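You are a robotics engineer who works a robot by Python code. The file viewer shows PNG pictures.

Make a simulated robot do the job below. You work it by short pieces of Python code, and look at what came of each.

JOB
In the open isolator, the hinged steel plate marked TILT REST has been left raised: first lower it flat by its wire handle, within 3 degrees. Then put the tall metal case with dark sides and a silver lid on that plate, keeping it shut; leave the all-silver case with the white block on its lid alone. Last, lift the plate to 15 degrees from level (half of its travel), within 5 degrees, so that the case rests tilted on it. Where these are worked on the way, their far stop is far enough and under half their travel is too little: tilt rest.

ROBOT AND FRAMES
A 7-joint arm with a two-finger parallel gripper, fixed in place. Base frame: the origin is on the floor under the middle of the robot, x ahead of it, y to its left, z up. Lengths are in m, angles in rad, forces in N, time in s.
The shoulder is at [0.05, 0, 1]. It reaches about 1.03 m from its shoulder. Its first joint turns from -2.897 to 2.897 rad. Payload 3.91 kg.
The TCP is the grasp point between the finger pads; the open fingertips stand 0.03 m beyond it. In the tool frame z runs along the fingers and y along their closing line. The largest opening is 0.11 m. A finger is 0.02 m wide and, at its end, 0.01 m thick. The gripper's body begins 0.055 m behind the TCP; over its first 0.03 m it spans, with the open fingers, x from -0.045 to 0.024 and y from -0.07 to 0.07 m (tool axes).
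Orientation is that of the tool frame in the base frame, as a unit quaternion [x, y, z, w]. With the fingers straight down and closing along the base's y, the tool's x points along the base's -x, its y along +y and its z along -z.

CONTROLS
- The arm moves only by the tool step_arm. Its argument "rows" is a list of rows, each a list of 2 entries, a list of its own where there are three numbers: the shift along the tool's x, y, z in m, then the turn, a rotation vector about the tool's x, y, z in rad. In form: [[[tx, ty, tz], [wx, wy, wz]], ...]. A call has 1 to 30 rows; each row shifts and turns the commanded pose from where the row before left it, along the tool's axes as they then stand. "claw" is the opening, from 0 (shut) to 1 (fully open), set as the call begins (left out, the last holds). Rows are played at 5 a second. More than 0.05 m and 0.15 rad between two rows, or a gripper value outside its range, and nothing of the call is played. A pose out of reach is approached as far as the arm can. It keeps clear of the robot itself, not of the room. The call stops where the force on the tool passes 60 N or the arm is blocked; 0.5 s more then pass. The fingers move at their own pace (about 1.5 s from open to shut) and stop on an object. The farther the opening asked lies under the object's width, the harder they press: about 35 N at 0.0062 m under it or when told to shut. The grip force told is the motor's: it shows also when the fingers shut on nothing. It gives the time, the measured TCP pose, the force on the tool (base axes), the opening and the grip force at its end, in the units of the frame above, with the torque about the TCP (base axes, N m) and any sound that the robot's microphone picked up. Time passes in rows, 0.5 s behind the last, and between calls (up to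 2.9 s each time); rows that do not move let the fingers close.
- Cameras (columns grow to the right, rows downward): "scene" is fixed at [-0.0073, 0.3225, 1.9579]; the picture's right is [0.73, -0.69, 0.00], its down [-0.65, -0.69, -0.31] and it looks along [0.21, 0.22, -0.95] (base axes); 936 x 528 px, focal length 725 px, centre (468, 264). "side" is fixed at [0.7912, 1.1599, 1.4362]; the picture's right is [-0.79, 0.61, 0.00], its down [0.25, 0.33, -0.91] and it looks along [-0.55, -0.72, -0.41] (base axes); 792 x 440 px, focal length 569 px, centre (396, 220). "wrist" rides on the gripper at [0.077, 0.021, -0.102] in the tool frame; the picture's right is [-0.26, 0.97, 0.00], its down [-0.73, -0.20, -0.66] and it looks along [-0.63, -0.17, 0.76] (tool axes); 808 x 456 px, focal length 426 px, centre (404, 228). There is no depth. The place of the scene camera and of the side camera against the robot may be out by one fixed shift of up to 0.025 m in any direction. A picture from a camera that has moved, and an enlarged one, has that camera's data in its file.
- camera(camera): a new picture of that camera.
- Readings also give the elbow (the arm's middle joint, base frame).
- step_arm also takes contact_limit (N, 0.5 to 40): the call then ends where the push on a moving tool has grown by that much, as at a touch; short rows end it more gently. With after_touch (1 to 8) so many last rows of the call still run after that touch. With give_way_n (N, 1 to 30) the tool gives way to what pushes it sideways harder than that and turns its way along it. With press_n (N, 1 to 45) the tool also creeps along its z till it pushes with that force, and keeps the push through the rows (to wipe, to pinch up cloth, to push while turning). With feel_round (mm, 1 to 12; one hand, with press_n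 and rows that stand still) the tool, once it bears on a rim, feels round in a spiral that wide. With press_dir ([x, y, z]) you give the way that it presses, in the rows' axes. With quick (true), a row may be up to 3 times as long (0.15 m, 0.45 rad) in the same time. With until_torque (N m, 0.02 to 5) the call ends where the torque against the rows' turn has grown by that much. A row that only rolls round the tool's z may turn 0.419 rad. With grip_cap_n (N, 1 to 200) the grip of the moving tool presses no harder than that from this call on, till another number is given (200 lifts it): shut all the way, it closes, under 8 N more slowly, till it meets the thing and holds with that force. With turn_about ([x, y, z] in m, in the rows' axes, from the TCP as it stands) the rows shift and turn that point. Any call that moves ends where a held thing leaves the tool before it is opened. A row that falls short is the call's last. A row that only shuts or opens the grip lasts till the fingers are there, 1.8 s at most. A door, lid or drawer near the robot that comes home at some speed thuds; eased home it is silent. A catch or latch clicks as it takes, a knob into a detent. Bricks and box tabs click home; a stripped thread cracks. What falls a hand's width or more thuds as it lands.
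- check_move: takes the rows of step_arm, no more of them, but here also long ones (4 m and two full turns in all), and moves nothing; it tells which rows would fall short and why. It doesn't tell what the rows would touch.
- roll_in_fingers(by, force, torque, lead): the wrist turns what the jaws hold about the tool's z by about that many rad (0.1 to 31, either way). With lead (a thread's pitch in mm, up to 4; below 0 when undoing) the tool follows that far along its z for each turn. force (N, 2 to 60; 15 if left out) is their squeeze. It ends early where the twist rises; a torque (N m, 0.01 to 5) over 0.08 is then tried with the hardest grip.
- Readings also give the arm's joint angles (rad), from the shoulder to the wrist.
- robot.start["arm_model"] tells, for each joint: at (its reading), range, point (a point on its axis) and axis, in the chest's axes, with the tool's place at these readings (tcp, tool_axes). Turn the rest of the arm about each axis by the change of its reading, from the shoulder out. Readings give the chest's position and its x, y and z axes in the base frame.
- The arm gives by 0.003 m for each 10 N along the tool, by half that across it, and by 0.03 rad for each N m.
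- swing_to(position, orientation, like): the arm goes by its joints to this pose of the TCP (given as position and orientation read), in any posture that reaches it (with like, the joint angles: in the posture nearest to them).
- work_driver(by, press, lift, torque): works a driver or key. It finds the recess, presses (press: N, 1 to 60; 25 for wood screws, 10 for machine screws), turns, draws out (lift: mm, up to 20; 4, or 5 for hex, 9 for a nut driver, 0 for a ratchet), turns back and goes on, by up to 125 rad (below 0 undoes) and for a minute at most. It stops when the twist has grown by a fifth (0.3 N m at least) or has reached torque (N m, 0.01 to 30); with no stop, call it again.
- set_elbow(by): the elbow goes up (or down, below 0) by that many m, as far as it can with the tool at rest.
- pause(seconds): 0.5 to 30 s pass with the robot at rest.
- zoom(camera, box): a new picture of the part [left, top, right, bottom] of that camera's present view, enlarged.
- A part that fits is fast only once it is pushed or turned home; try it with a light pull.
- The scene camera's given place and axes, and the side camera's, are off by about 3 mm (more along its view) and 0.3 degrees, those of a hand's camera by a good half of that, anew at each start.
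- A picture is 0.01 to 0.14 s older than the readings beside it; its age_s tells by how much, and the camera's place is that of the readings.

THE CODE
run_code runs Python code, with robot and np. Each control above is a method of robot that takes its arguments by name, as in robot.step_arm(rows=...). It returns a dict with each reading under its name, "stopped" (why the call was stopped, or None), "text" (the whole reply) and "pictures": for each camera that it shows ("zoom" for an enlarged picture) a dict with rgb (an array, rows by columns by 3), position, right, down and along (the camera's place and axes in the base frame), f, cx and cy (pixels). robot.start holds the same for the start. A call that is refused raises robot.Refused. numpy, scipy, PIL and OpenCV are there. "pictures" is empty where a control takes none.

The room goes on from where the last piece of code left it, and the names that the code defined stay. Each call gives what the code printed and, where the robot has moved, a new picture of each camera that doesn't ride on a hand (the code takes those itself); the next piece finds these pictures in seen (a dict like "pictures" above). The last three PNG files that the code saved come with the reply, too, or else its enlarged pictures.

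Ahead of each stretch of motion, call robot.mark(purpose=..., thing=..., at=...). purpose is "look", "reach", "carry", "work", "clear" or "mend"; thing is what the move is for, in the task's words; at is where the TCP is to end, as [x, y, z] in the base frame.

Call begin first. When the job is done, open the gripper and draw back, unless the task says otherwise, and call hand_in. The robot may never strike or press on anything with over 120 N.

Request:
begin()

```text
The code runs in /workdir/runs/start0.
t: 0.0
position: [-0.1766, 0.4161, 1.2558]
orientation: [-0.002, 1.0, 0.0, 0.002]
wrist_force: [-0.7, 0.2, 0.3]
moment: [-0.03, 0.0, 0.06]
gripper_width: 0.1101
grasp_force: 0.0
joint angles: [-1.189, 0.136, 0.995, 1.475, -0.115, 1.592, 2.175]
elbow: [0.05, 0.0828, 1.4127]
chest position: [-0.001, 0.0003, 0.9996]
chest axes: [[1.0, 0.0004, 0.0], [-0.0004, 1.0, -0.0001], [0.0, 0.0001, 1.0]]
at 0 s; pictures: scene, side
```

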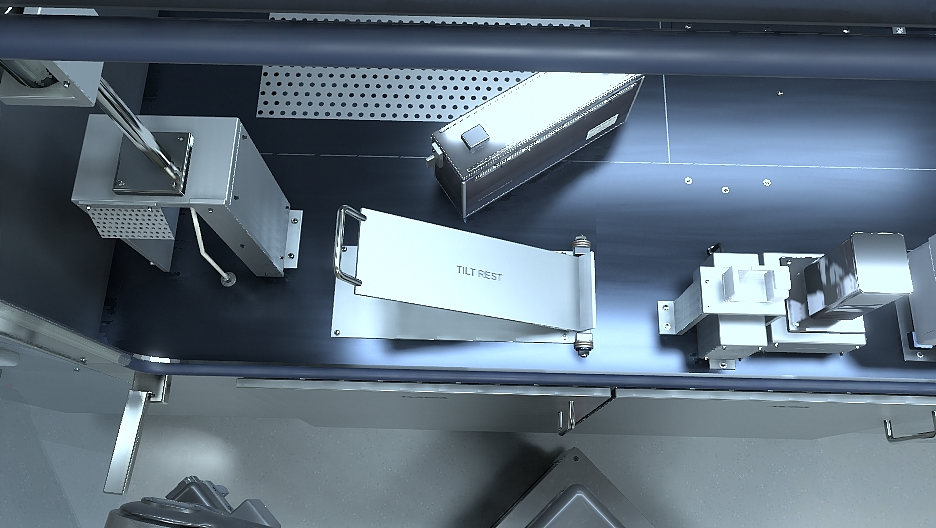

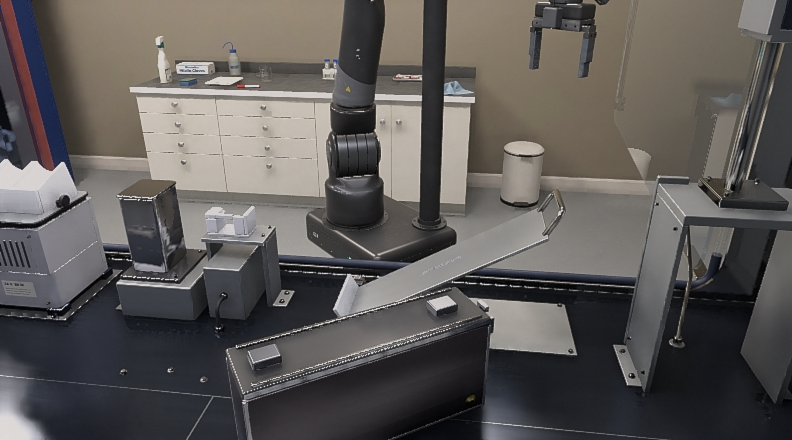

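```python
print(robot.start.keys())
print(robot.start['arm_model'])
for k,p in robot.start['pictures'].items():
    print(k,{a:b for a,b in p.items() if a!='rgb'})
from PIL import Image
def sv(p,n): Image.fromarray(np.asarray(p['rgb']).astype('uint8')).save(n)
z1=robot.zoom(camera='scene',box=[310,180,630,380])['pictures']['zoom'];sv(z1,'z1.png')
z2=robot.zoom(camera='scene',box=[400,50,680,230])['pictures']['zoom'];sv(z2,'z2.png')
z3=robot.zoom(camera='side',box=[200,170,620,440])['pictures']['zoom'];sv(z3,'z3.png')
for p in (z1,z2,z3): print(p['rgb'].shape,{a:b for a,b in p.items() if a!='rgb'})
```

```text
dict_keys(['stopped', 'text', 't', 'position', 'orientation', 'wrist_force', 'moment', 'gripper_width', 'grasp_force', 'joint angles', 'elbow', 'chest position', 'chest axes', 'pictures', 'arm_model'])
{'at': [-1.18822, 0.13683, 0.99449, 1.4755, -0.11589, 1.59122, 2.17555], 'range': [[-2.86234, 2.86234], [-1.46608, 2.05949], [-2.56563, 2.56563], [0.03491, 2.56563], [-2.86234, 2.86234], [-2.00713, 2.00713], [-3.00197, 3.00197]], 'point': [[0.05, -0.0001, -0.1798], [0.05, -0.0001, 0.0002], [0.0564, 0.0159, 0.1251], [0.0486, 0.0853, 0.4134], [-0.0201, 0.1924, 0.4553], [-0.1748, 0.4161, 0.4609], [-0.1747, 0.4161, 0.3909]], 'axis': [[0.0, 0.0001, -1.0], [-0.9277, 0.3733, 0.0], [0.0509, 0.1265, 0.9907], [-0.8156, -0.5672, 0.1144], [-0.5689, 0.8222, 0.0204], [-0.8223, -0.569, -0.0013], [0.0011, 0.0007, -1.0]], 'slides': [False, False, False, False, False, False, False], 'tcp': [-0.1746, 0.4162, 0.2559], 'tool_axes': [[-1.0, -0.0005, -0.0011], [-0.0005, 1.0, 0.0007], [0.0011, 0.0007, -1.0]]}
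scene {'position': array([-0.0073,  0.3225,  1.9579]), 'right': array([ 0.7269, -0.6867,  0.    ]), 'down': array([-0.6538, -0.6921, -0.3058]), 'along': array([ 0.21  ,  0.2223, -0.9521]), 'f': 725.3, 'cx': 468.0, 'cy': 264.0, 'age_s': 0.095}
wrist {'position': array([-0.2512,  0.4375,  1.356 ]), 'right': array([ 2.561e-01,  9.666e-01, -6.000e-04]), 'down': array([ 0.7294, -0.1928,  0.6565]), 'along': array([ 0.6344, -0.1687, -0.7543]), 'f': 426.0, 'cx': 404.0, 'cy': 228.0, 'age_s': 0.095}
side {'position': array([0.7912, 1.1599, 1.4362]), 'right': array([-0.7938,  0.6082,  0.    ]), 'down': array([ 0.2502,  0.3266, -0.9115]), 'along': array([-0.5543, -0.7235, -0.4114]), 'f': 568.9, 'cx': 396.0, 'cy': 220.0, 'age_s': 0.086}
(528, 936, 3) {'position': array([-0.0073,  0.3225,  1.9579]), 'right': array([ 0.7269, -0.6867,  0.    ]), 'down': array([-0.6538, -0.6921, -0.3058]), 'along': array([ 0.21  ,  0.2223, -0.9521]), 'f': 1914.9, 'cx': 462.7, 'cy': 221.8, 'age_s': 0.095}
(528, 936, 3) {'position': array([-0.0073,  0.3225,  1.9579]), 'right': array([ 0.7269, -0.6867,  0.    ]), 'down': array([-0.6538, -0.6921, -0.3058]), 'along': array([ 0.21  ,  0.2223, -0.9521]), 'f': 2127.6, 'cx': 256.8, 'cy': 627.7, 'age_s': 0.095}
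(440, 792, 3) {'position': array([0.7912, 1.1599, 1.4362]), 'right': array([-0.7938,  0.6082,  0.    ]), 'down': array([ 0.2502,  0.3266, -0.9115]), 'along': array([-0.5543, -0.7235, -0.4114]), 'f': 927.2, 'cx': 373.2, 'cy': 81.5, 'age_s': 0.086}
at 0 s; pictures: z1.png, z2.png, z3.png
```

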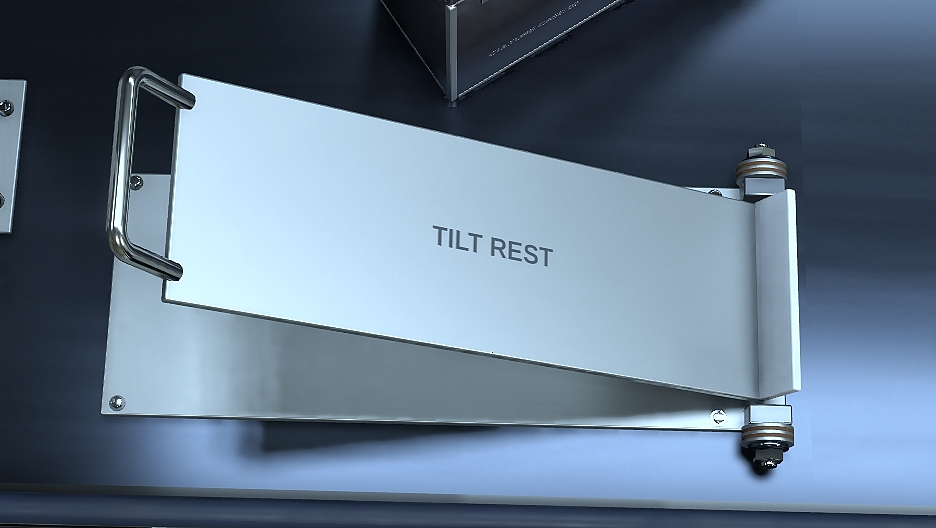

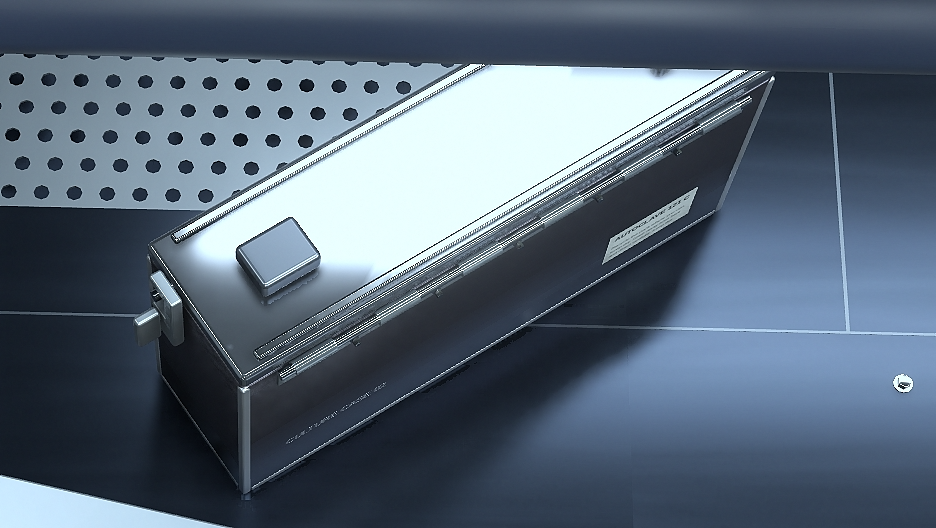

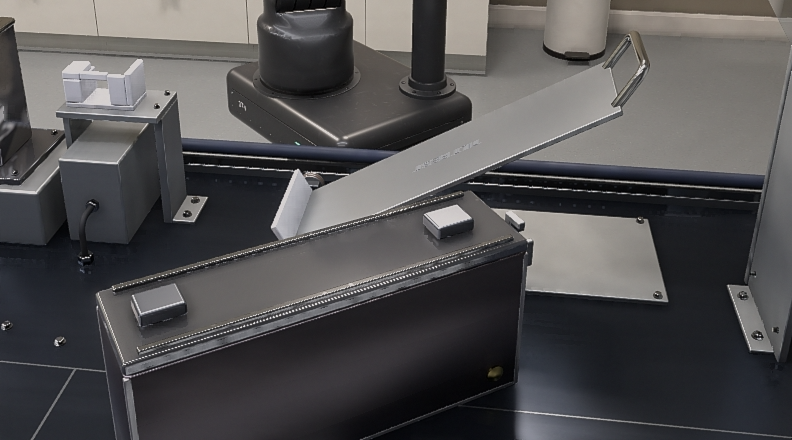

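```python
w0=robot.camera(camera='wrist')['pictures']['wrist'];sv(w0,'w0.png')
z4=robot.zoom(camera='side',box=[490,175,622,248])['pictures']['zoom'];sv(z4,'z4.png')
z5=robot.zoom(camera='side',box=[310,250,442,323])['pictures']['zoom'];sv(z5,'z5.png')
```

```text
at 0 s; pictures: w0.png, z4.png, z5.png
```

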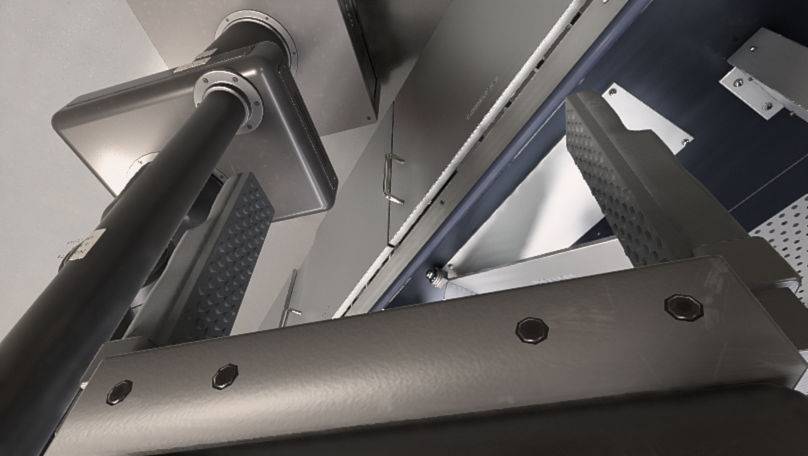

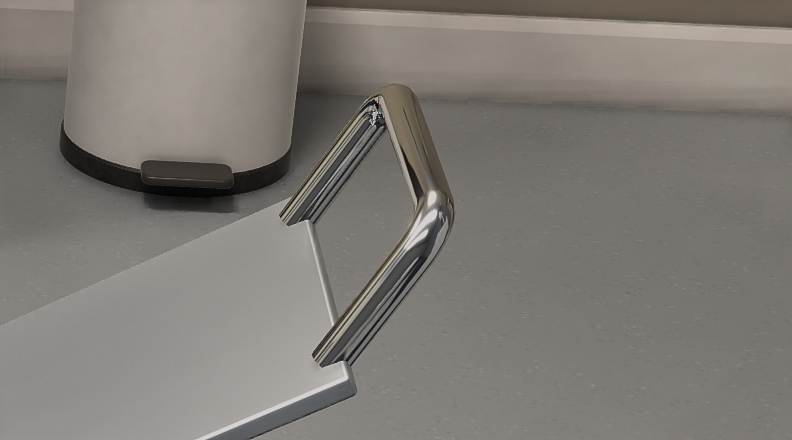

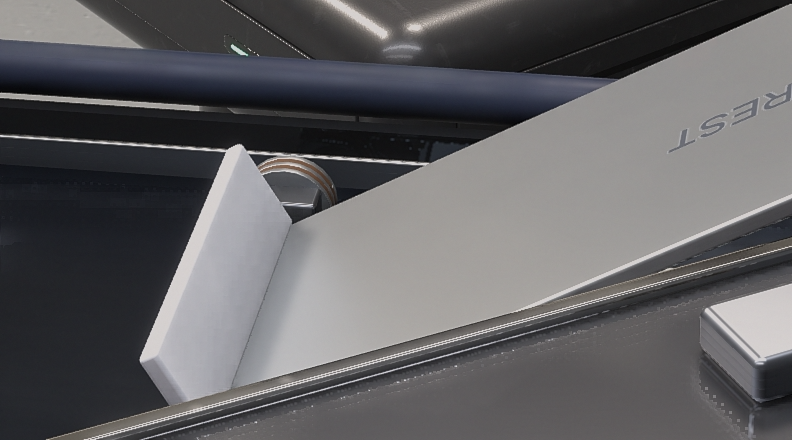

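```python
from scipy.spatial.transform import Rotation as R
np.set_printoptions(precision=4,suppress=True,linewidth=150)
def ray(p,u,v):
    d=np.array(p['along'])+np.array(p['right'])*(u-p['cx'])/p['f']+np.array(p['down'])*(v-p['cy'])/p['f']
    return np.array(p['position'],float),d/np.linalg.norm(d)
def tri(*obs):
    A=np.zeros((3,3));b=np.zeros(3);rs=[ray(*o) for o in obs]
    for o,d in rs:
        M=np.eye(3)-np.outer(d,d);A+=M;b+=M@o
    x=np.linalg.solve(A,b)
    return x,[round(float(np.linalg.norm(np.cross(x-o,d))),4) for o,d in rs]
def proj(p,X):
    d=np.array(X)-p['position'];z=d@p['along']
    return np.array([p['cx']+p['f']*(d@p['right'])/z,p['cy']+p['f']*(d@p['down'])/z])
def onz(p,u,v,z):
    o,d=ray(p,u,v);return o+d*(z-o[2])/d[2]
P={}
for n,a,b in [('plate far free',(z1,183,74),(z4,346,365)),
 ('lip near top',(z1,797,391),(z5,233,147)),
 ('lip far top',(z1,791,190),(z5,148,360)),
 ('lip near base',(z1,759,399),(z5,292,222)),
 ('handle near',(z1,117,246),(z4,394,100)),
 ('handle far',(z1,132,77),(z4,433,213)),
 ('base screw near',(z1,117,403),(z3,640,220)),
 ('base screw far',(z1,136,182),(z3,658,295)),
 ('case top latch far',(z2,150,246),(z3,528,238)),
 ('case top latch near',(z2,243,380),(z3,470,190)),
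 ('case top end near',(z2,774,75),(z3,97,293)),
 ('case bot latch far',(z2,162,376),(z3,517,381)),
 ('pad',(z2,277,251),(z3,448,217)),
 ]:
    P[n],e=tri(a,b);print(n,P[n],e)
z6=robot.zoom(camera='side',box=[490,10,632,89])['pictures']['zoom'];sv(z6,'z6.png')
z7=robot.zoom(camera='wrist',box=[580,40,808,168])['pictures']['zoom'];sv(z7,'z7.png')
z8=robot.zoom(camera='scene',box=[250,190,406+60,350])['pictures']['zoom'];sv(z8,'z8.png')
print(robot.start['position'],robot.start['orientation'])
```

```text
plate far free [0.1411 0.6859 1.0619] [0.0007, 0.0007]
lip near top [0.294  0.3665 0.9033] [0.0008, 0.0008]
lip far top [0.3783 0.4515 0.9024] [0.0006, 0.0006]
lip near base [0.2817 0.3795 0.8778] [0.0005, 0.0005]
handle near [0.0556 0.6282 1.0949] [0.0012, 0.0012]
handle far [0.1161 0.6876 1.0974] [0.0011, 0.0011]
base screw near [0.0112 0.6363 0.8628] [0.0005, 0.0005]
base screw far [0.1076 0.7331 0.8621] [0.0007, 0.0007]
case top latch far [0.3008 0.7275 1.0055] [0.0009, 0.0009]
case top latch near [0.2852 0.6422 1.0049] [0.0001, 0.0001]
case top end near [0.606  0.5792 1.0008] [0.0029, 0.0029]
case bot latch far [0.2994 0.7269 0.8535] [0.001, 0.001]
pad [0.342  0.6769 1.0161] [0.0006, 0.0006]
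[-0.1766, 0.4161, 1.2558] [-0.002, 1.0, 0.0, 0.002]
at 0 s; pictures: z6.png, z7.png, z8.png
```

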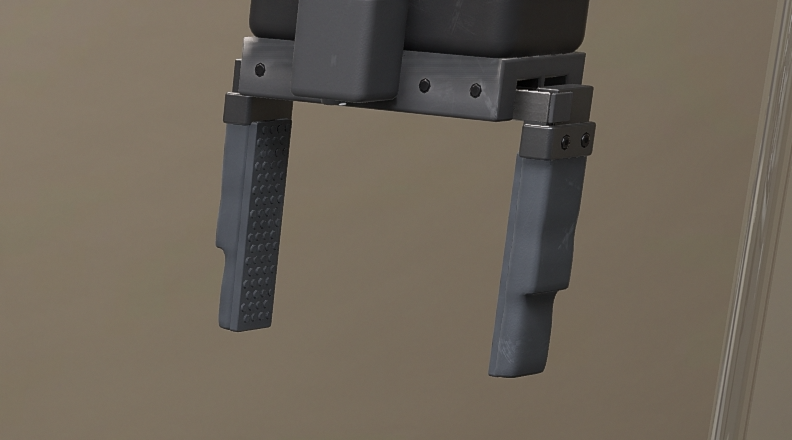

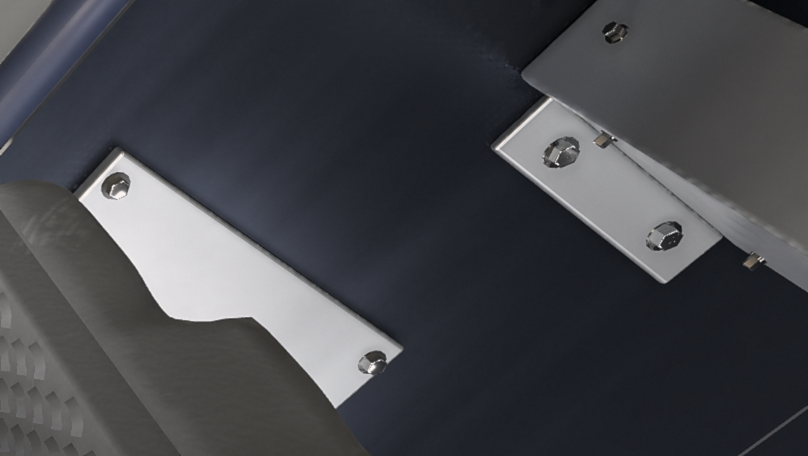

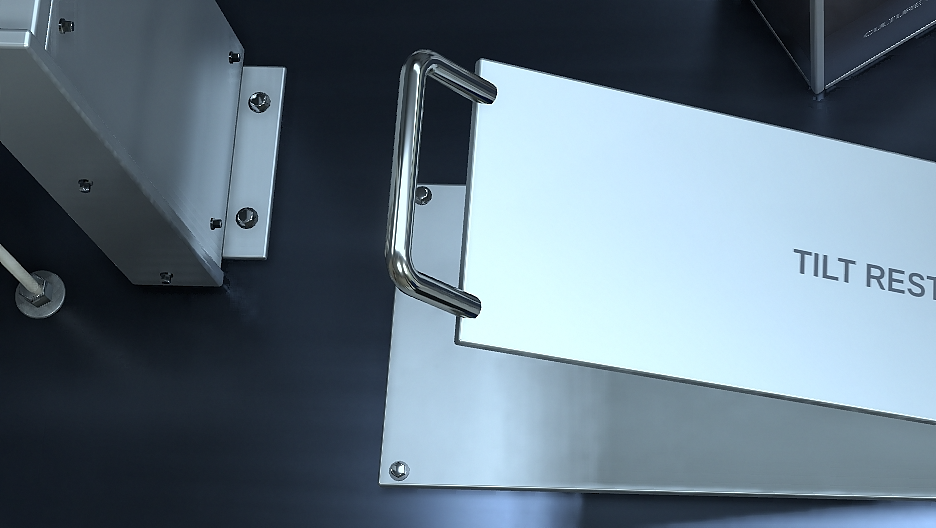

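```python
p0=np.array(robot.start['position']);R0=R.from_quat(robot.start['orientation'])
for s in (-1,1):
    for x in (-.01,.01):
        for y in (.055,.065):
            print(s,x,y,proj(z6,p0+R0.apply([x,s*y,.03])))
# shift s: true = est + s
A=[];b=[]
def add_true_pt(X,obs):
    o,d=ray(*obs);M=np.eye(3)-np.outer(d,d);A.append(M);b.append(M@(X-o))
def add_true_ray(Xest,obs):
    o,d=ray(*obs);M=np.eye(3)-np.outer(d,d);A.append(M);b.append(M@(o-Xest))
add_true_pt(p0+R0.apply([0,-.06,.03]),(z6,245,328))
add_true_pt(p0+R0.apply([0,.06,.03]),(z6,517,374))
add_true_ray(P['base screw near'],(z7,117,186))
add_true_ray(P['base screw far'],(z7,373,363))
b1,e=tri((z8,246,218),(z3,743,295));print(b1,e)
b2,e=tri((z8,259,102),(z3,758,334));print(b2,e)
add_true_ray(b1,(z7,563,153));add_true_ray(b2,(z7,666,237))
S,res,_,_=np.linalg.lstsq(np.vstack(A),np.hstack(b),rcond=None);print(S,(np.vstack(A)@S-np.hstack(b)).reshape(-1,3))
```

```text
-1 -0.01 0.055 [204.0705 351.1577]
-1 -0.01 0.065 [183.5967 347.4862]
-1 0.01 0.055 [238.9087 345.7191]
-1 0.01 0.065 [218.4164 342.1138]
1 -0.01 0.055 [446.7521 394.6769]
1 -0.01 0.065 [470.5365 398.9421]
1 0.01 0.055 [481.6362 388.4239]
1 0.01 0.065 [505.4079 392.6062]
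[0.038  0.7833 0.8602] [0.0008, 0.0008]
[0.0804 0.8258 0.8605] [0.0011, 0.0011]
[ 0.0116 -0.0081 -0.0068] [[ 0.0012 -0.0014 -0.    ]
 [ 0.0003 -0.0003 -0.0001]
 [ 0.0003  0.0003  0.0003]
 [-0.0002  0.0005  0.0001]
 [-0.0008  0.0004 -0.0002]
 [-0.0008  0.0006 -0.0001]]
at 0 s; pictures: none, as the robot has not moved
```

```python
z9=robot.zoom(camera='side',box=[0,150,320,340])['pictures']['zoom'];sv(z9,'z9.png')
z10=robot.zoom(camera='scene',box=[640,215,936,385])['pictures']['zoom'];sv(z10,'z10.png')
z11=robot.zoom(camera='side',box=[215,280,505,440])['pictures']['zoom'];sv(z11,'z11.png')
```

```text
at 0 s; pictures: z9.png, z10.png, z11.png
```

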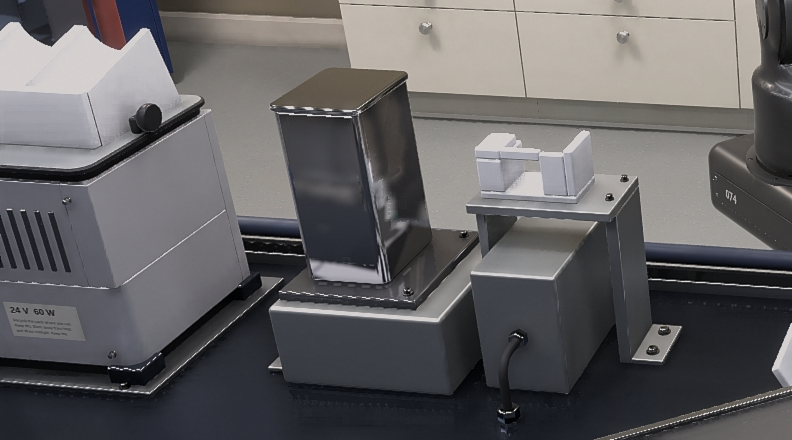

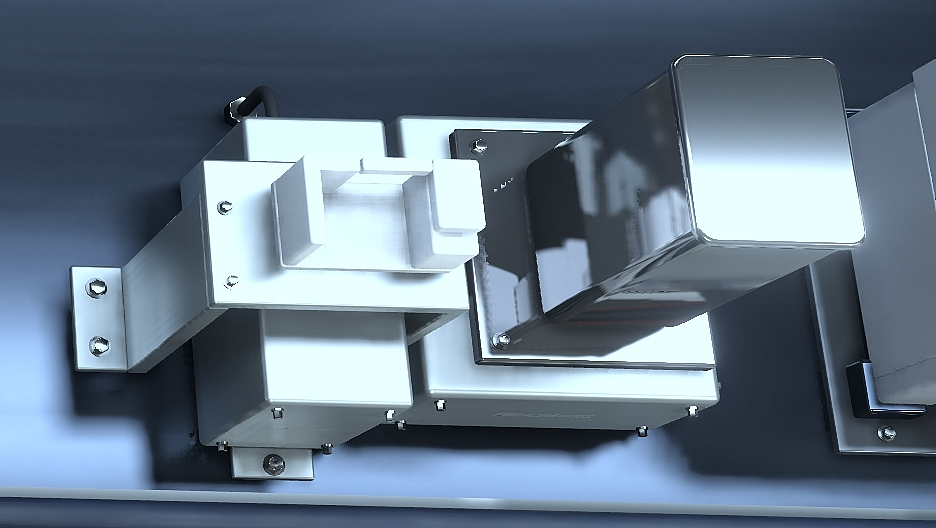

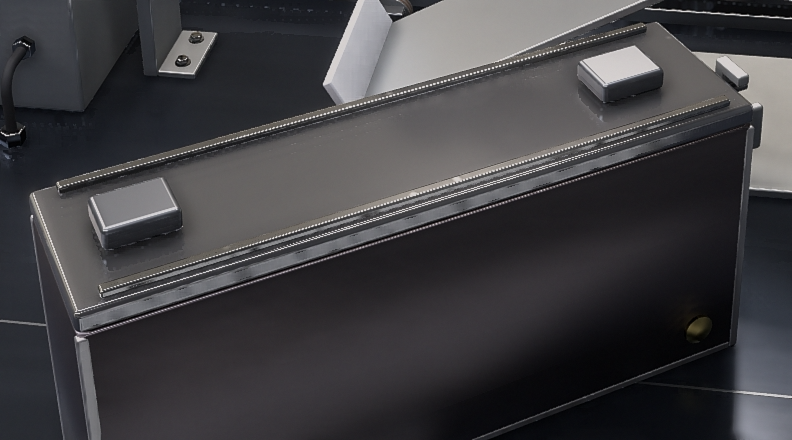

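```python
z12=robot.zoom(camera='scene',box=[780,270,936,358])['pictures']['zoom'];sv(z12,'z12.png')
z13=robot.zoom(camera='scene',box=[410,120,590,222])['pictures']['zoom'];sv(z13,'z13.png')
z14=robot.zoom(camera='scene',box=[520,0,936,234])['pictures']['zoom'];sv(z14,'z14.png')
```

```text
at 0 s; pictures: z12.png, z13.png, z14.png
```

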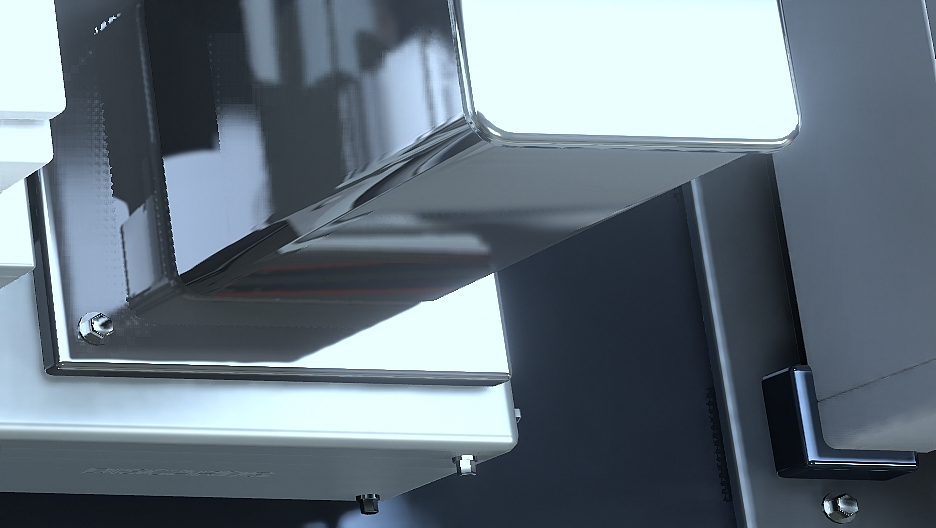

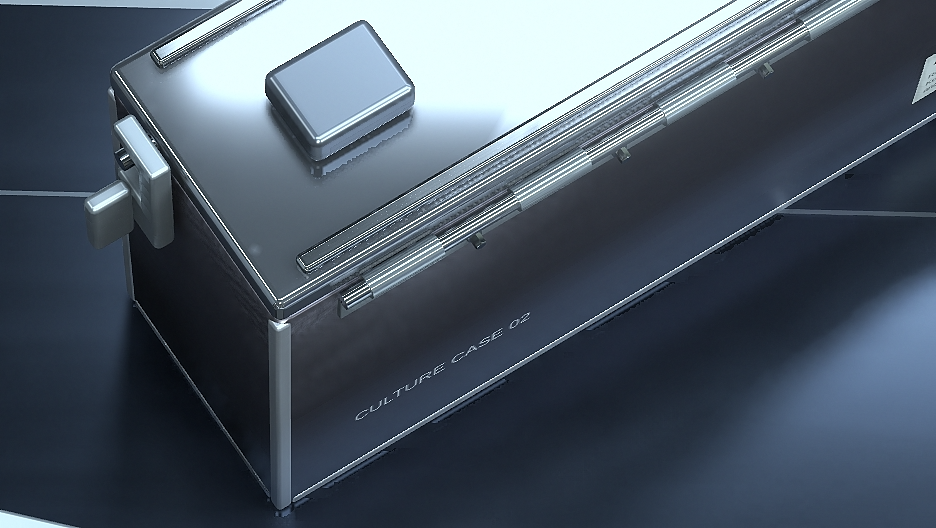

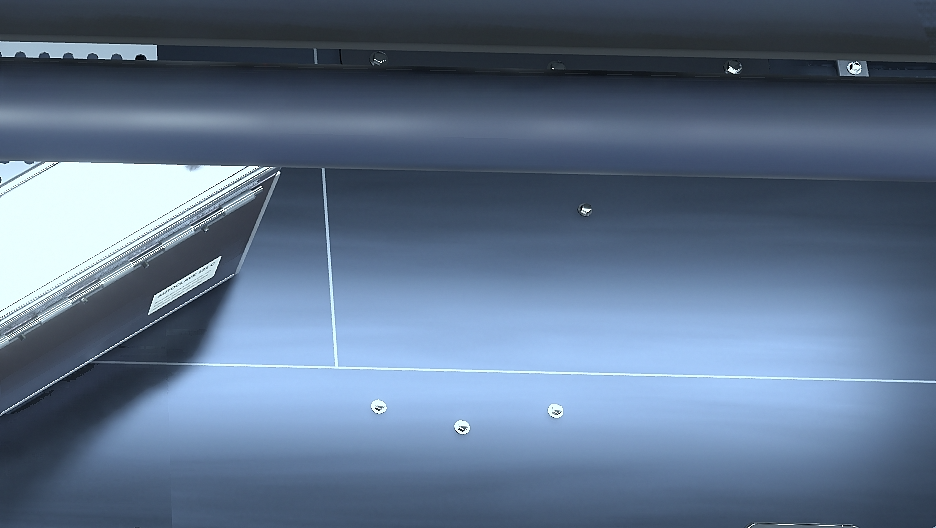

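```python
z15=robot.zoom(camera='wrist',box=[380,240,515,316])['pictures']['zoom'];sv(z15,'z15.png')
z16=robot.zoom(camera='scene',box=[500,290,656,378])['pictures']['zoom'];sv(z16,'z16.png')
z17=robot.zoom(camera='scene',box=[500,210,656,298])['pictures']['zoom'];sv(z17,'z17.png')
```

```text
at 0 s; pictures: z15.png, z16.png, z17.png
```

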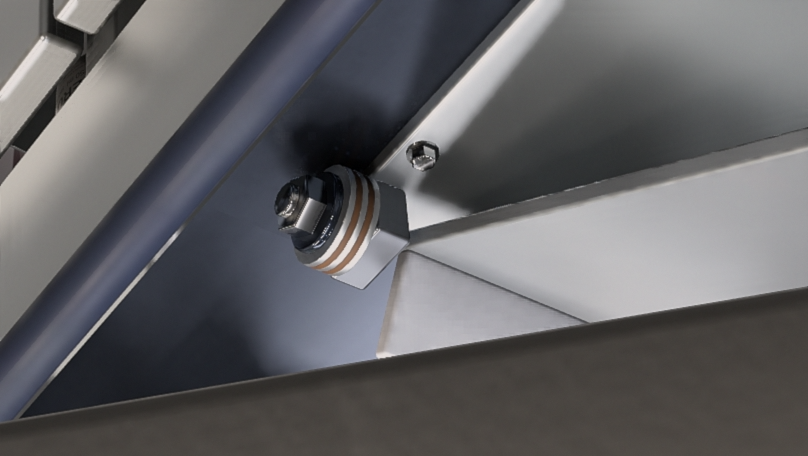

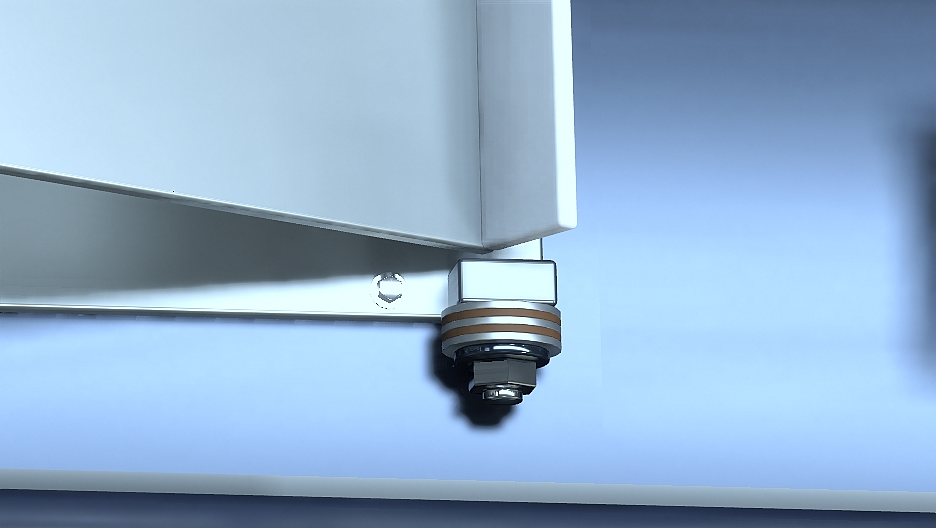

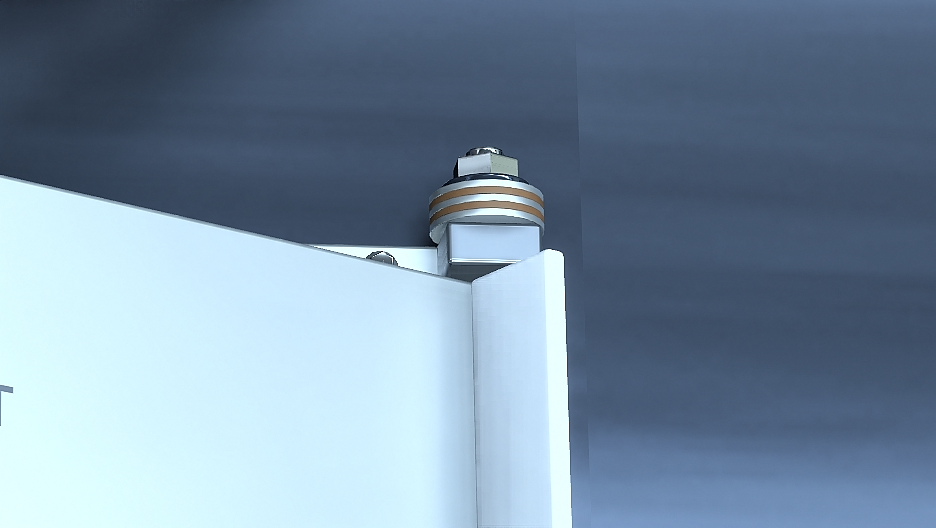

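```python
def sh(p):
    q=dict(p);q['position']=np.array(p['position'])+S;return q
hn,e=tri((sh(z16),502,399),(z15,286,199));print('hinge near',hn,e)
print('screw',tri((sh(z16),390,287),(z15,424,157)))
print('lipbase',tri((sh(z16),483,246),(z15,409,250),(sh(z5),292,222)))
hf=onz(sh(z17),484,152,hn[2]);print(hf,np.degrees(np.arctan2(*(hf-hn)[[1,0]])))
s1=onz(sh(z16),390,287,0.8555);s2=onz(sh(z8),399,471,0.8555);print(np.degrees(np.arctan2(*(s2-s1)[[1,0]]))-90)
s1=onz(sh(z16),400,321,0.851);s2=onz(sh(z8),381,486,0.851);print(np.degrees(np.arctan2(*(s2-s1)[[1,0]]))-90)
s1=onz(z15,424,157,0.8555);s2=onz(z7,117,186,0.8555);print(np.degrees(np.arctan2(*(s2-s1)[[1,0]]))-90)
YAW=np.radians(45.0)
RI=R.from_euler('z',YAW)
I=lambda X:RI.inv().apply(X)
B=lambda X:RI.apply(X)
for n in P: print(n,I(P[n]+S))
print('hinge',I(hn),I(hf))
sc=sh(robot.start['pictures']['scene']);sd=sh(robot.start['pictures']['side'])
for n,a,b in [('stand top far',(sc,239,118),(sd,686,217)),('chrome top far left',(sh(z10),680,60),(sh(z9),357,110)),('white',(sh(z10),312,243),(sh(z9),588,132))]:
    x,e=tri(a,b);print(n,I(x),e)
print('front seal',I(onz(sc,468,378,0.85)))
```

```text
hinge near [0.2701 0.3409 0.8645] [0.0004, 0.0004]
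screw (array([0.2722, 0.3807, 0.856 ]), [0.0005, 0.0005])
lipbase (array([0.2933, 0.371 , 0.8707]), [0.0005, 0.0004, 0.0003])
[0.4074 0.4797 0.8645] 45.30268649022287
45.32237474236669
45.08731651706245
45.22715245271041
plate far free [0.5873 0.3713 1.0551]
lip near top [0.4695 0.0373 0.8964]
lip far top [0.5892 0.0379 0.8956]
lip near base [0.47   0.0552 0.871 ]
handle near [0.486 0.391 1.088]
handle far [0.5708 0.3902 1.0906]
base screw near [0.4604 0.4281 0.856 ]
base screw far [0.5969 0.4283 0.8553]
case top latch far [0.7296 0.2878 0.9987]
case top latch near [0.6582 0.2385 0.9981]
case top end near [ 0.8406 -0.0329  0.994 ]
case bot latch far [0.7282 0.2883 0.8467]
pad [0.723  0.2229 1.0093]
hinge [0.432  0.0501 0.8645] [0.6273 0.0511 0.8645]
stand top far [0.675  0.5247 1.1329] [0.0024, 0.0024]
chrome top far left [ 0.5618 -0.2687  1.0728] [0.0004, 0.0004]
white [ 0.4902 -0.1253  1.0331] [0.0014, 0.0014]
front seal [0.3972 0.2242 0.85  ]
at 0 s; pictures: none, as the robot has not moved
```

```python
YAW=np.radians(45.2);RI=R.from_euler('z',YAW)
def hitd(p,u,v,d):
    o,r=ray(p,u,v);o=I(o);r=I(r);return o+r*(d-o[0])/r[0]
def line2d(obs):
    A=[];b=[]
    for ob in obs:
        o,r=ray(*ob);o=I(o)[1:];r=I(r)[1:];n=np.array([-r[1],r[0]]);n/=np.linalg.norm(n);A.append(n);b.append(n@o)
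    x=np.linalg.lstsq(np.array(A),np.array(b),rcond=None)[0];return x,np.array(A)@x-b
bar,_=line2d([(sh(z8),406,160),(sh(z4),415.5,150)]);print('bar',bar)
H=(I(hn)+I(hf))/2;print('H',H)
rel=np.array([0,*(bar-H[1:])]);relp=R.from_euler('x',-30,degrees=True).apply(rel);print(relp)
for uv in [(72,203),(226,208),(239,118),(89,115)]: print('stand top',I(onz(sc,*uv,1.133)))
for uv in [(222,286),(135,285),(267,259),(286,68)]: print('stand foot',I(onz(sh(z8),*uv,0.849)))
x,e=tri((sc,94,106),(sd,738,27));print('head',I(x),e)
Rdown=R.from_quat([0,1,0,0])
def hpose(ang,back=0.0,lean=32,away=8,dg=-0.008,depth=0.011):
    # tool pose on the handle with the plate at ang degrees
    Rp=R.from_euler('x',ang,degrees=True)
    Rt=Rp*R.from_euler('x',-away,degrees=True)*R.from_euler('y',-lean,degrees=True)*Rdown
    c=H+Rp.apply(relp+[dg,0,0])
    return B(c-Rt.apply([0,0,depth+back])),RI*Rt
def rows_from(start,poses):
    p,r=start;rows=[]
    for q,s in poses:
        rows.append([list(map(float,r.inv().apply(q-p))),list(map(float,(r.inv()*s).as_rotvec()))]);p,r=q,s
    return rows
cur=(p0,R0)
for a in (30,0): 
    p,r=hpose(a);print(I(p),(RI.inv()*r).as_matrix().T)
print(robot.check_move(rows=rows_from(cur,[hpose(30,.06),hpose(30),hpose(15),hpose(0),hpose(0,.08)]))['text'])
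```

```text
bar [0.3868 1.099 ]
H [0.5298 0.0487 0.8645]
[0.     0.4101 0.0341]
stand top [0.5548 0.709  1.133 ]
stand top [0.5529 0.5207 1.133 ]
stand top [0.6757 0.5198 1.133 ]
stand top [0.6753 0.7105 1.133 ]
stand foot [0.5516 0.5196 0.849 ]
stand foot [0.5511 0.5614 0.849 ]
stand foot [0.5657 0.4992 0.849 ]
stand foot [0.6649 0.4995 0.849 ]
head [0.5651 0.5776 1.3534] [0.0023, 0.0023]
[0.516  0.3833 1.1077] [[-0.848   0.1985 -0.4913]
 [ 0.      0.9272  0.3746]
 [ 0.5299  0.3177 -0.7863]]
[0.516  0.4601 0.9078] [[-0.848  -0.0738 -0.5248]
 [-0.      0.9903 -0.1392]
 [ 0.5299 -0.118  -0.8398]]
every row is in reach
at 0 s; pictures: scene, side
```

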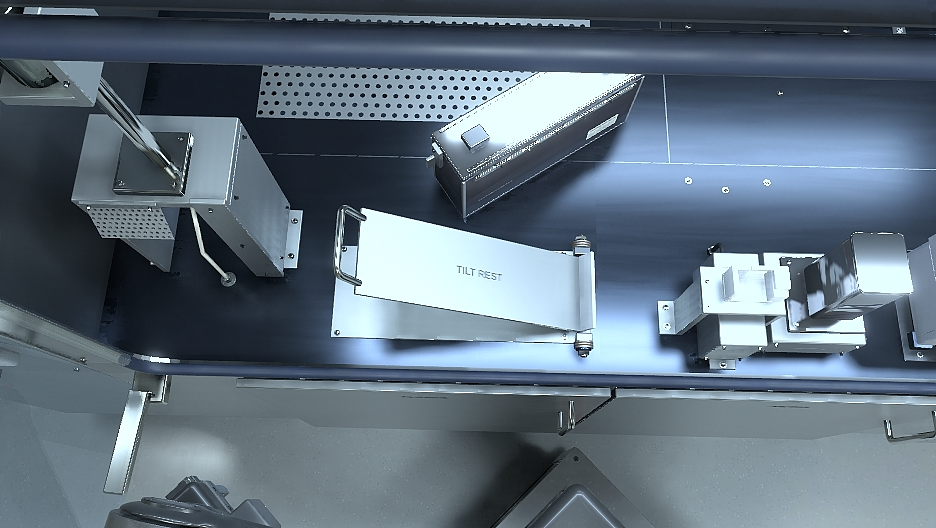

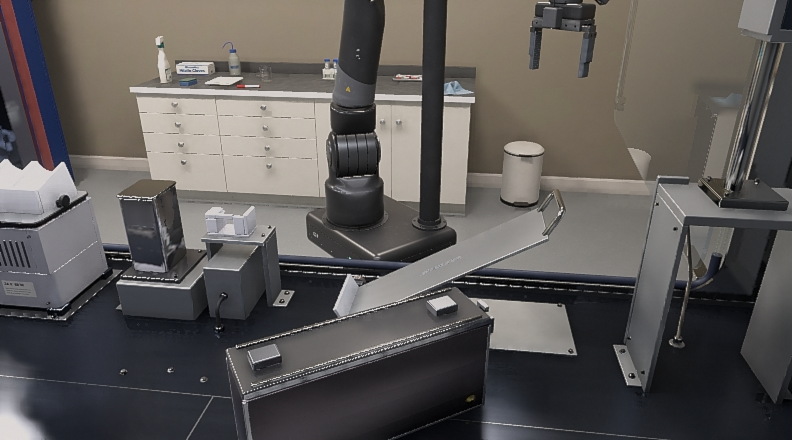

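```python
bar=np.array([0.3895,1.090]);relp=R.from_euler('x',-30,degrees=True).apply([0,*(bar-H[1:])]);print(relp)
def lerp(a,b,s):
    return a[0]+(b[0]-a[0])*s, a[1]*R.from_rotvec((a[1].inv()*b[1]).as_rotvec()*s)
def prof(n,ramp=0.3):
    t=(np.arange(n)+.5)/n;v=np.minimum(1,np.minimum(t,1-t)/ramp);s=np.cumsum(v);return s/s[-1]
def go(poses,**kw):
    global cur,last
    rows=rows_from(cur,poses)
    last=robot.step_arm(rows=rows,**kw)
    m=(np.array(last['position']),R.from_quat(last['orientation']))
    if last['stopped']: print('STOPPED',last['stopped']);cur=m
    else: cur=poses[-1]
    print(last['text']);print('I pos',I(m[0]),'err',I(m[0]-poses[-1][0]),I((m[1]*poses[-1][1].inv()).as_rotvec()),'F',I(last['wrist_force']))
    return last
tgt=hpose(30,.06)
robot.mark(purpose='reach',thing='wire handle of the tilt rest',at=list(map(float,hpose(30)[0])))
go([lerp(cur,tgt,s) for s in prof(13)],claw=0.36)
w1=robot.camera(camera='wrist')['pictures']['wrist'];sv(w1,'w1.png')
```

```text
[0.     0.4079 0.0249]
t: 3.0
position: [0.0817, 0.6015, 1.1464]
orientation: [-0.313, 0.893, 0.271, 0.178]
wrist_force: [0.5, -0.1, -0.1]
moment: [-0.01, -0.04, 0.02]
gripper_width: 0.0397
grasp_force: 0.0
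joint angles: [-0.859, 0.168, 0.794, 1.81, -0.513, 0.623, 1.264]
elbow: [0.088, 0.0927, 1.4112]
joints allow a turn about the tool's z of: [1.745, -4.712]
chest position: [-0.001, 0.0003, 0.9996]
chest axes: [[1.0, 0.0004, 0.0], [-0.0004, 1.0, -0.0001], [0.0, 0.0001, 1.0]]
I pos [0.4844 0.3659 1.1464] err [ 0.0002 -0.0011  0.0006] [-0.0024  0.0053 -0.003 ] F [ 0.2814 -0.4252 -0.1   ]
at 3 s; pictures: scene, side, w1.png
```

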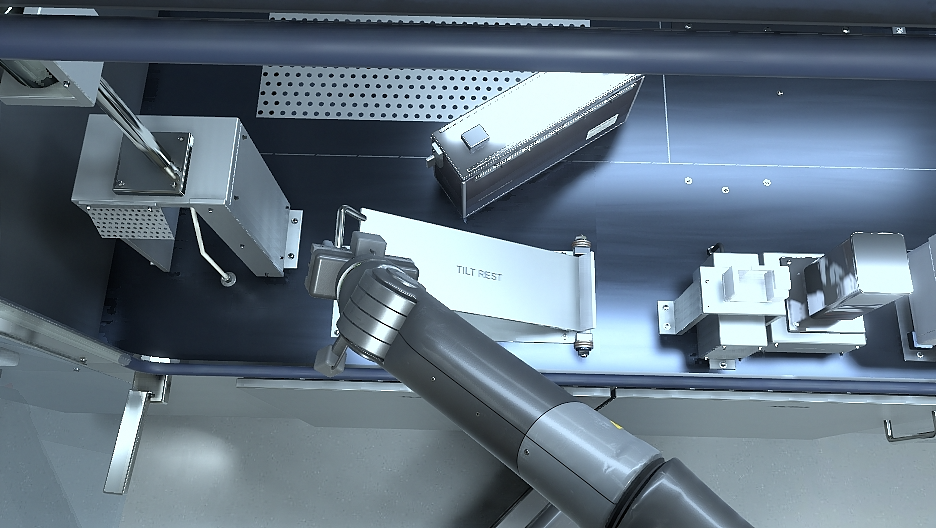

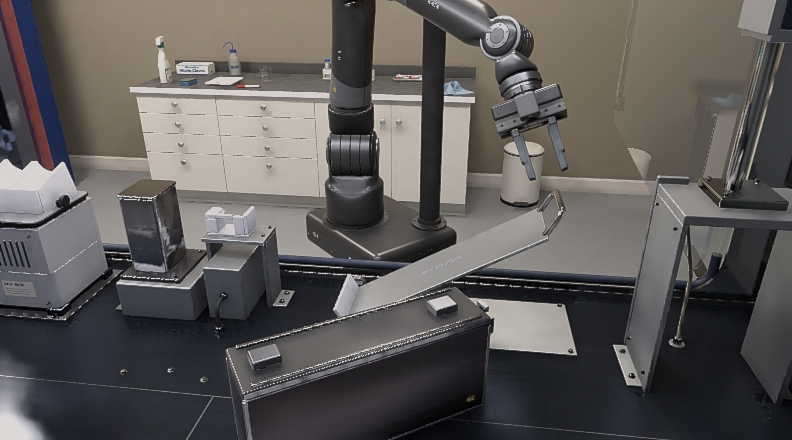

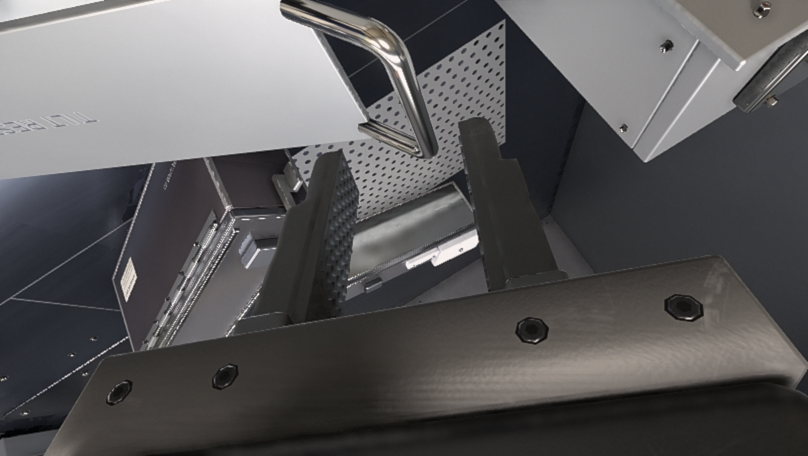

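```python
for d in (0.486,0.53,0.572): print(proj(w1,B([d,*bar])))
print(line2d([(sh(z8),406,160),(sh(z4),415.5,150),(w1,413,100)]))
for a,b,c in [((z1,117,246),(z4,394,100),(w1,392,44)),((z1,132,77),(z4,433,213),(w1,428,149)),((z1,183,74),(z4,346,365),(w1,374,137))]:
    x,e=tri((sh(a[0]),*a[1:]),(sh(b[0]),*b[1:]),c);print(I(x),e)
z18=robot.zoom(camera='side',box=[440,60,660,230])['pictures']['zoom'];sv(z18,'z18.png')
z19=robot.zoom(camera='wrist',box=[90,120,510,357])['pictures']['zoom'];sv(z19,'z19.png')
z20=robot.zoom(camera='scene',box=[250,195,500,385])['pictures']['zoom'];sv(z20,'z20.png')
for s in (-1,1): print(proj(sh(z18),cur[0]+cur[1].apply([0,s*.025,.03])))
```

```text
[388.5695  50.5977]
[413.8935 115.8231]
[429.5881 156.2468]
(array([0.3891, 1.0944]), array([ 0.0013,  0.0002, -0.0015]))
[0.487  0.3902 1.0878] [0.0021, 0.0004, 0.0018]
[0.571  0.3893 1.0887] [0.0025, 0.0016, 0.0026]
[0.5875 0.3697 1.0533] [0.0018, 0.0014, 0.002]
[356.5517 308.0825]
[436.8178 282.6562]
at 3 s; pictures: z18.png, z19.png, z20.png
```

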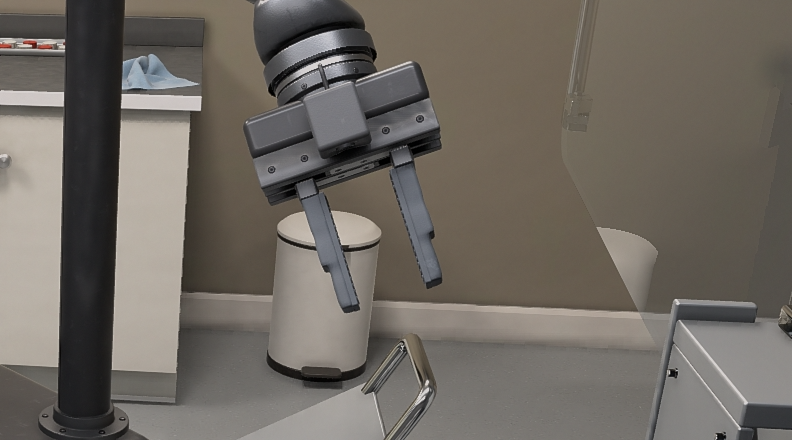

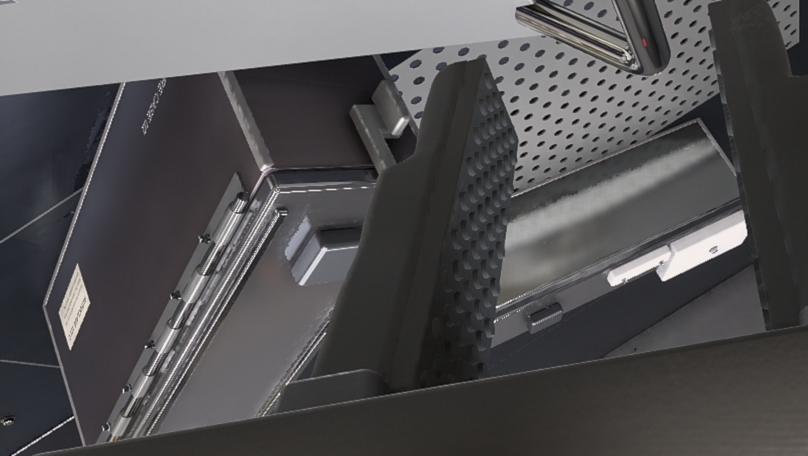

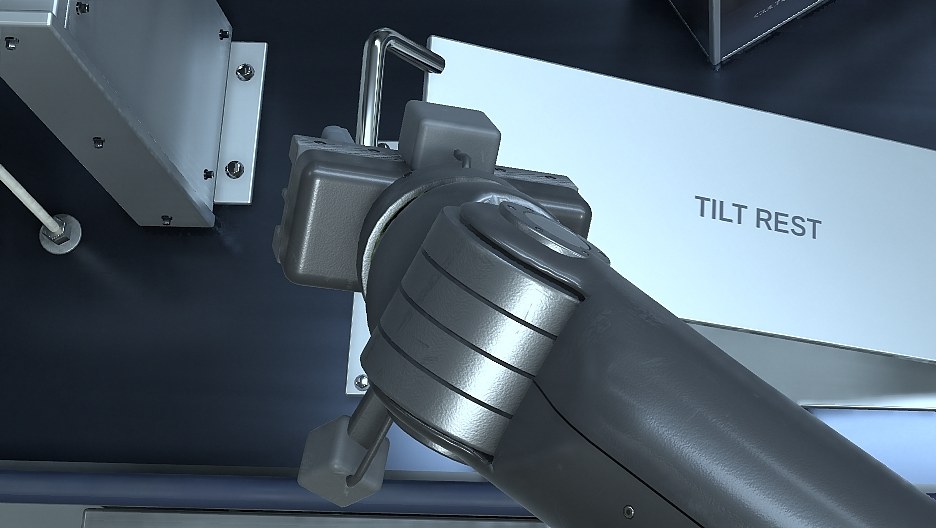

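```python
bar=np.array([0.3897,1.089]);relp=R.from_euler('x',-30,degrees=True).apply([0,*(bar-H[1:])])
tgt=hpose(30)
go([lerp(cur,tgt,s) for s in prof(5)],claw=0.28)
go([cur],claw=0.0)
w2=robot.camera(camera='wrist')['pictures']['wrist'];sv(w2,'w2.png')
z18=robot.zoom(camera='side',box=[460,120,660,250])['pictures']['zoom'];sv(z18,'z18.png')
```

```text
t: 4.5
position: [0.0919, 0.637, 1.0974]
orientation: [-0.313, 0.892, 0.272, 0.18]
wrist_force: [0.0, 0.2, 0.3]
moment: [0.0, 0.02, -0.01]
gripper_width: 0.0303
grasp_force: 0.0
joint angles: [-0.96, 0.3, 0.71, 1.785, -0.691, 0.567, 1.396]
elbow: [0.1145, 0.1394, 1.3916]
joints allow a turn about the tool's z of: [2.094, -4.712]
chest position: [-0.001, 0.0003, 0.9996]
chest axes: [[1.0, 0.0004, 0.0], [-0.0004, 1.0, -0.0001], [0.0, 0.0001, 1.0]]
I pos [0.5168 0.3836 1.0974] err [ 0.0007 -0.0026 -0.0002] [-0.0022  0.0005 -0.0032] F [0.1419 0.1409 0.3   ]
t: 5.5
position: [0.0888, 0.6393, 1.0978]
orientation: [-0.307, 0.893, 0.277, 0.177]
wrist_force: [-8.5, 10.9, 5.2]
mean force: [-3.31, 5.04, 1.93]
moment: [-0.02, 0.08, -0.34]
gripper_width: 0.0099
grasp_force: 35.2
joint angles: [-0.969, 0.302, 0.705, 1.78, -0.696, 0.564, 1.417]
elbow: [0.1161, 0.1415, 1.3924]
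joints allow a turn about the tool's z of: [2.094, -4.712]
chest position: [-0.0012, 0.0005, 0.9996]
chest axes: [[1.0, 0.0004, 0.0003], [-0.0004, 1.0, -0.0003], [-0.0003, 0.0003, 1.0]]
I pos [0.5162 0.3875 1.0978] err [0.0002 0.0013 0.0002] [ 0.0125  0.0029 -0.011 ] F [ 1.7449 13.7119  5.2   ]
at 5 s; pictures: scene, side, w2.png, z18.png
```

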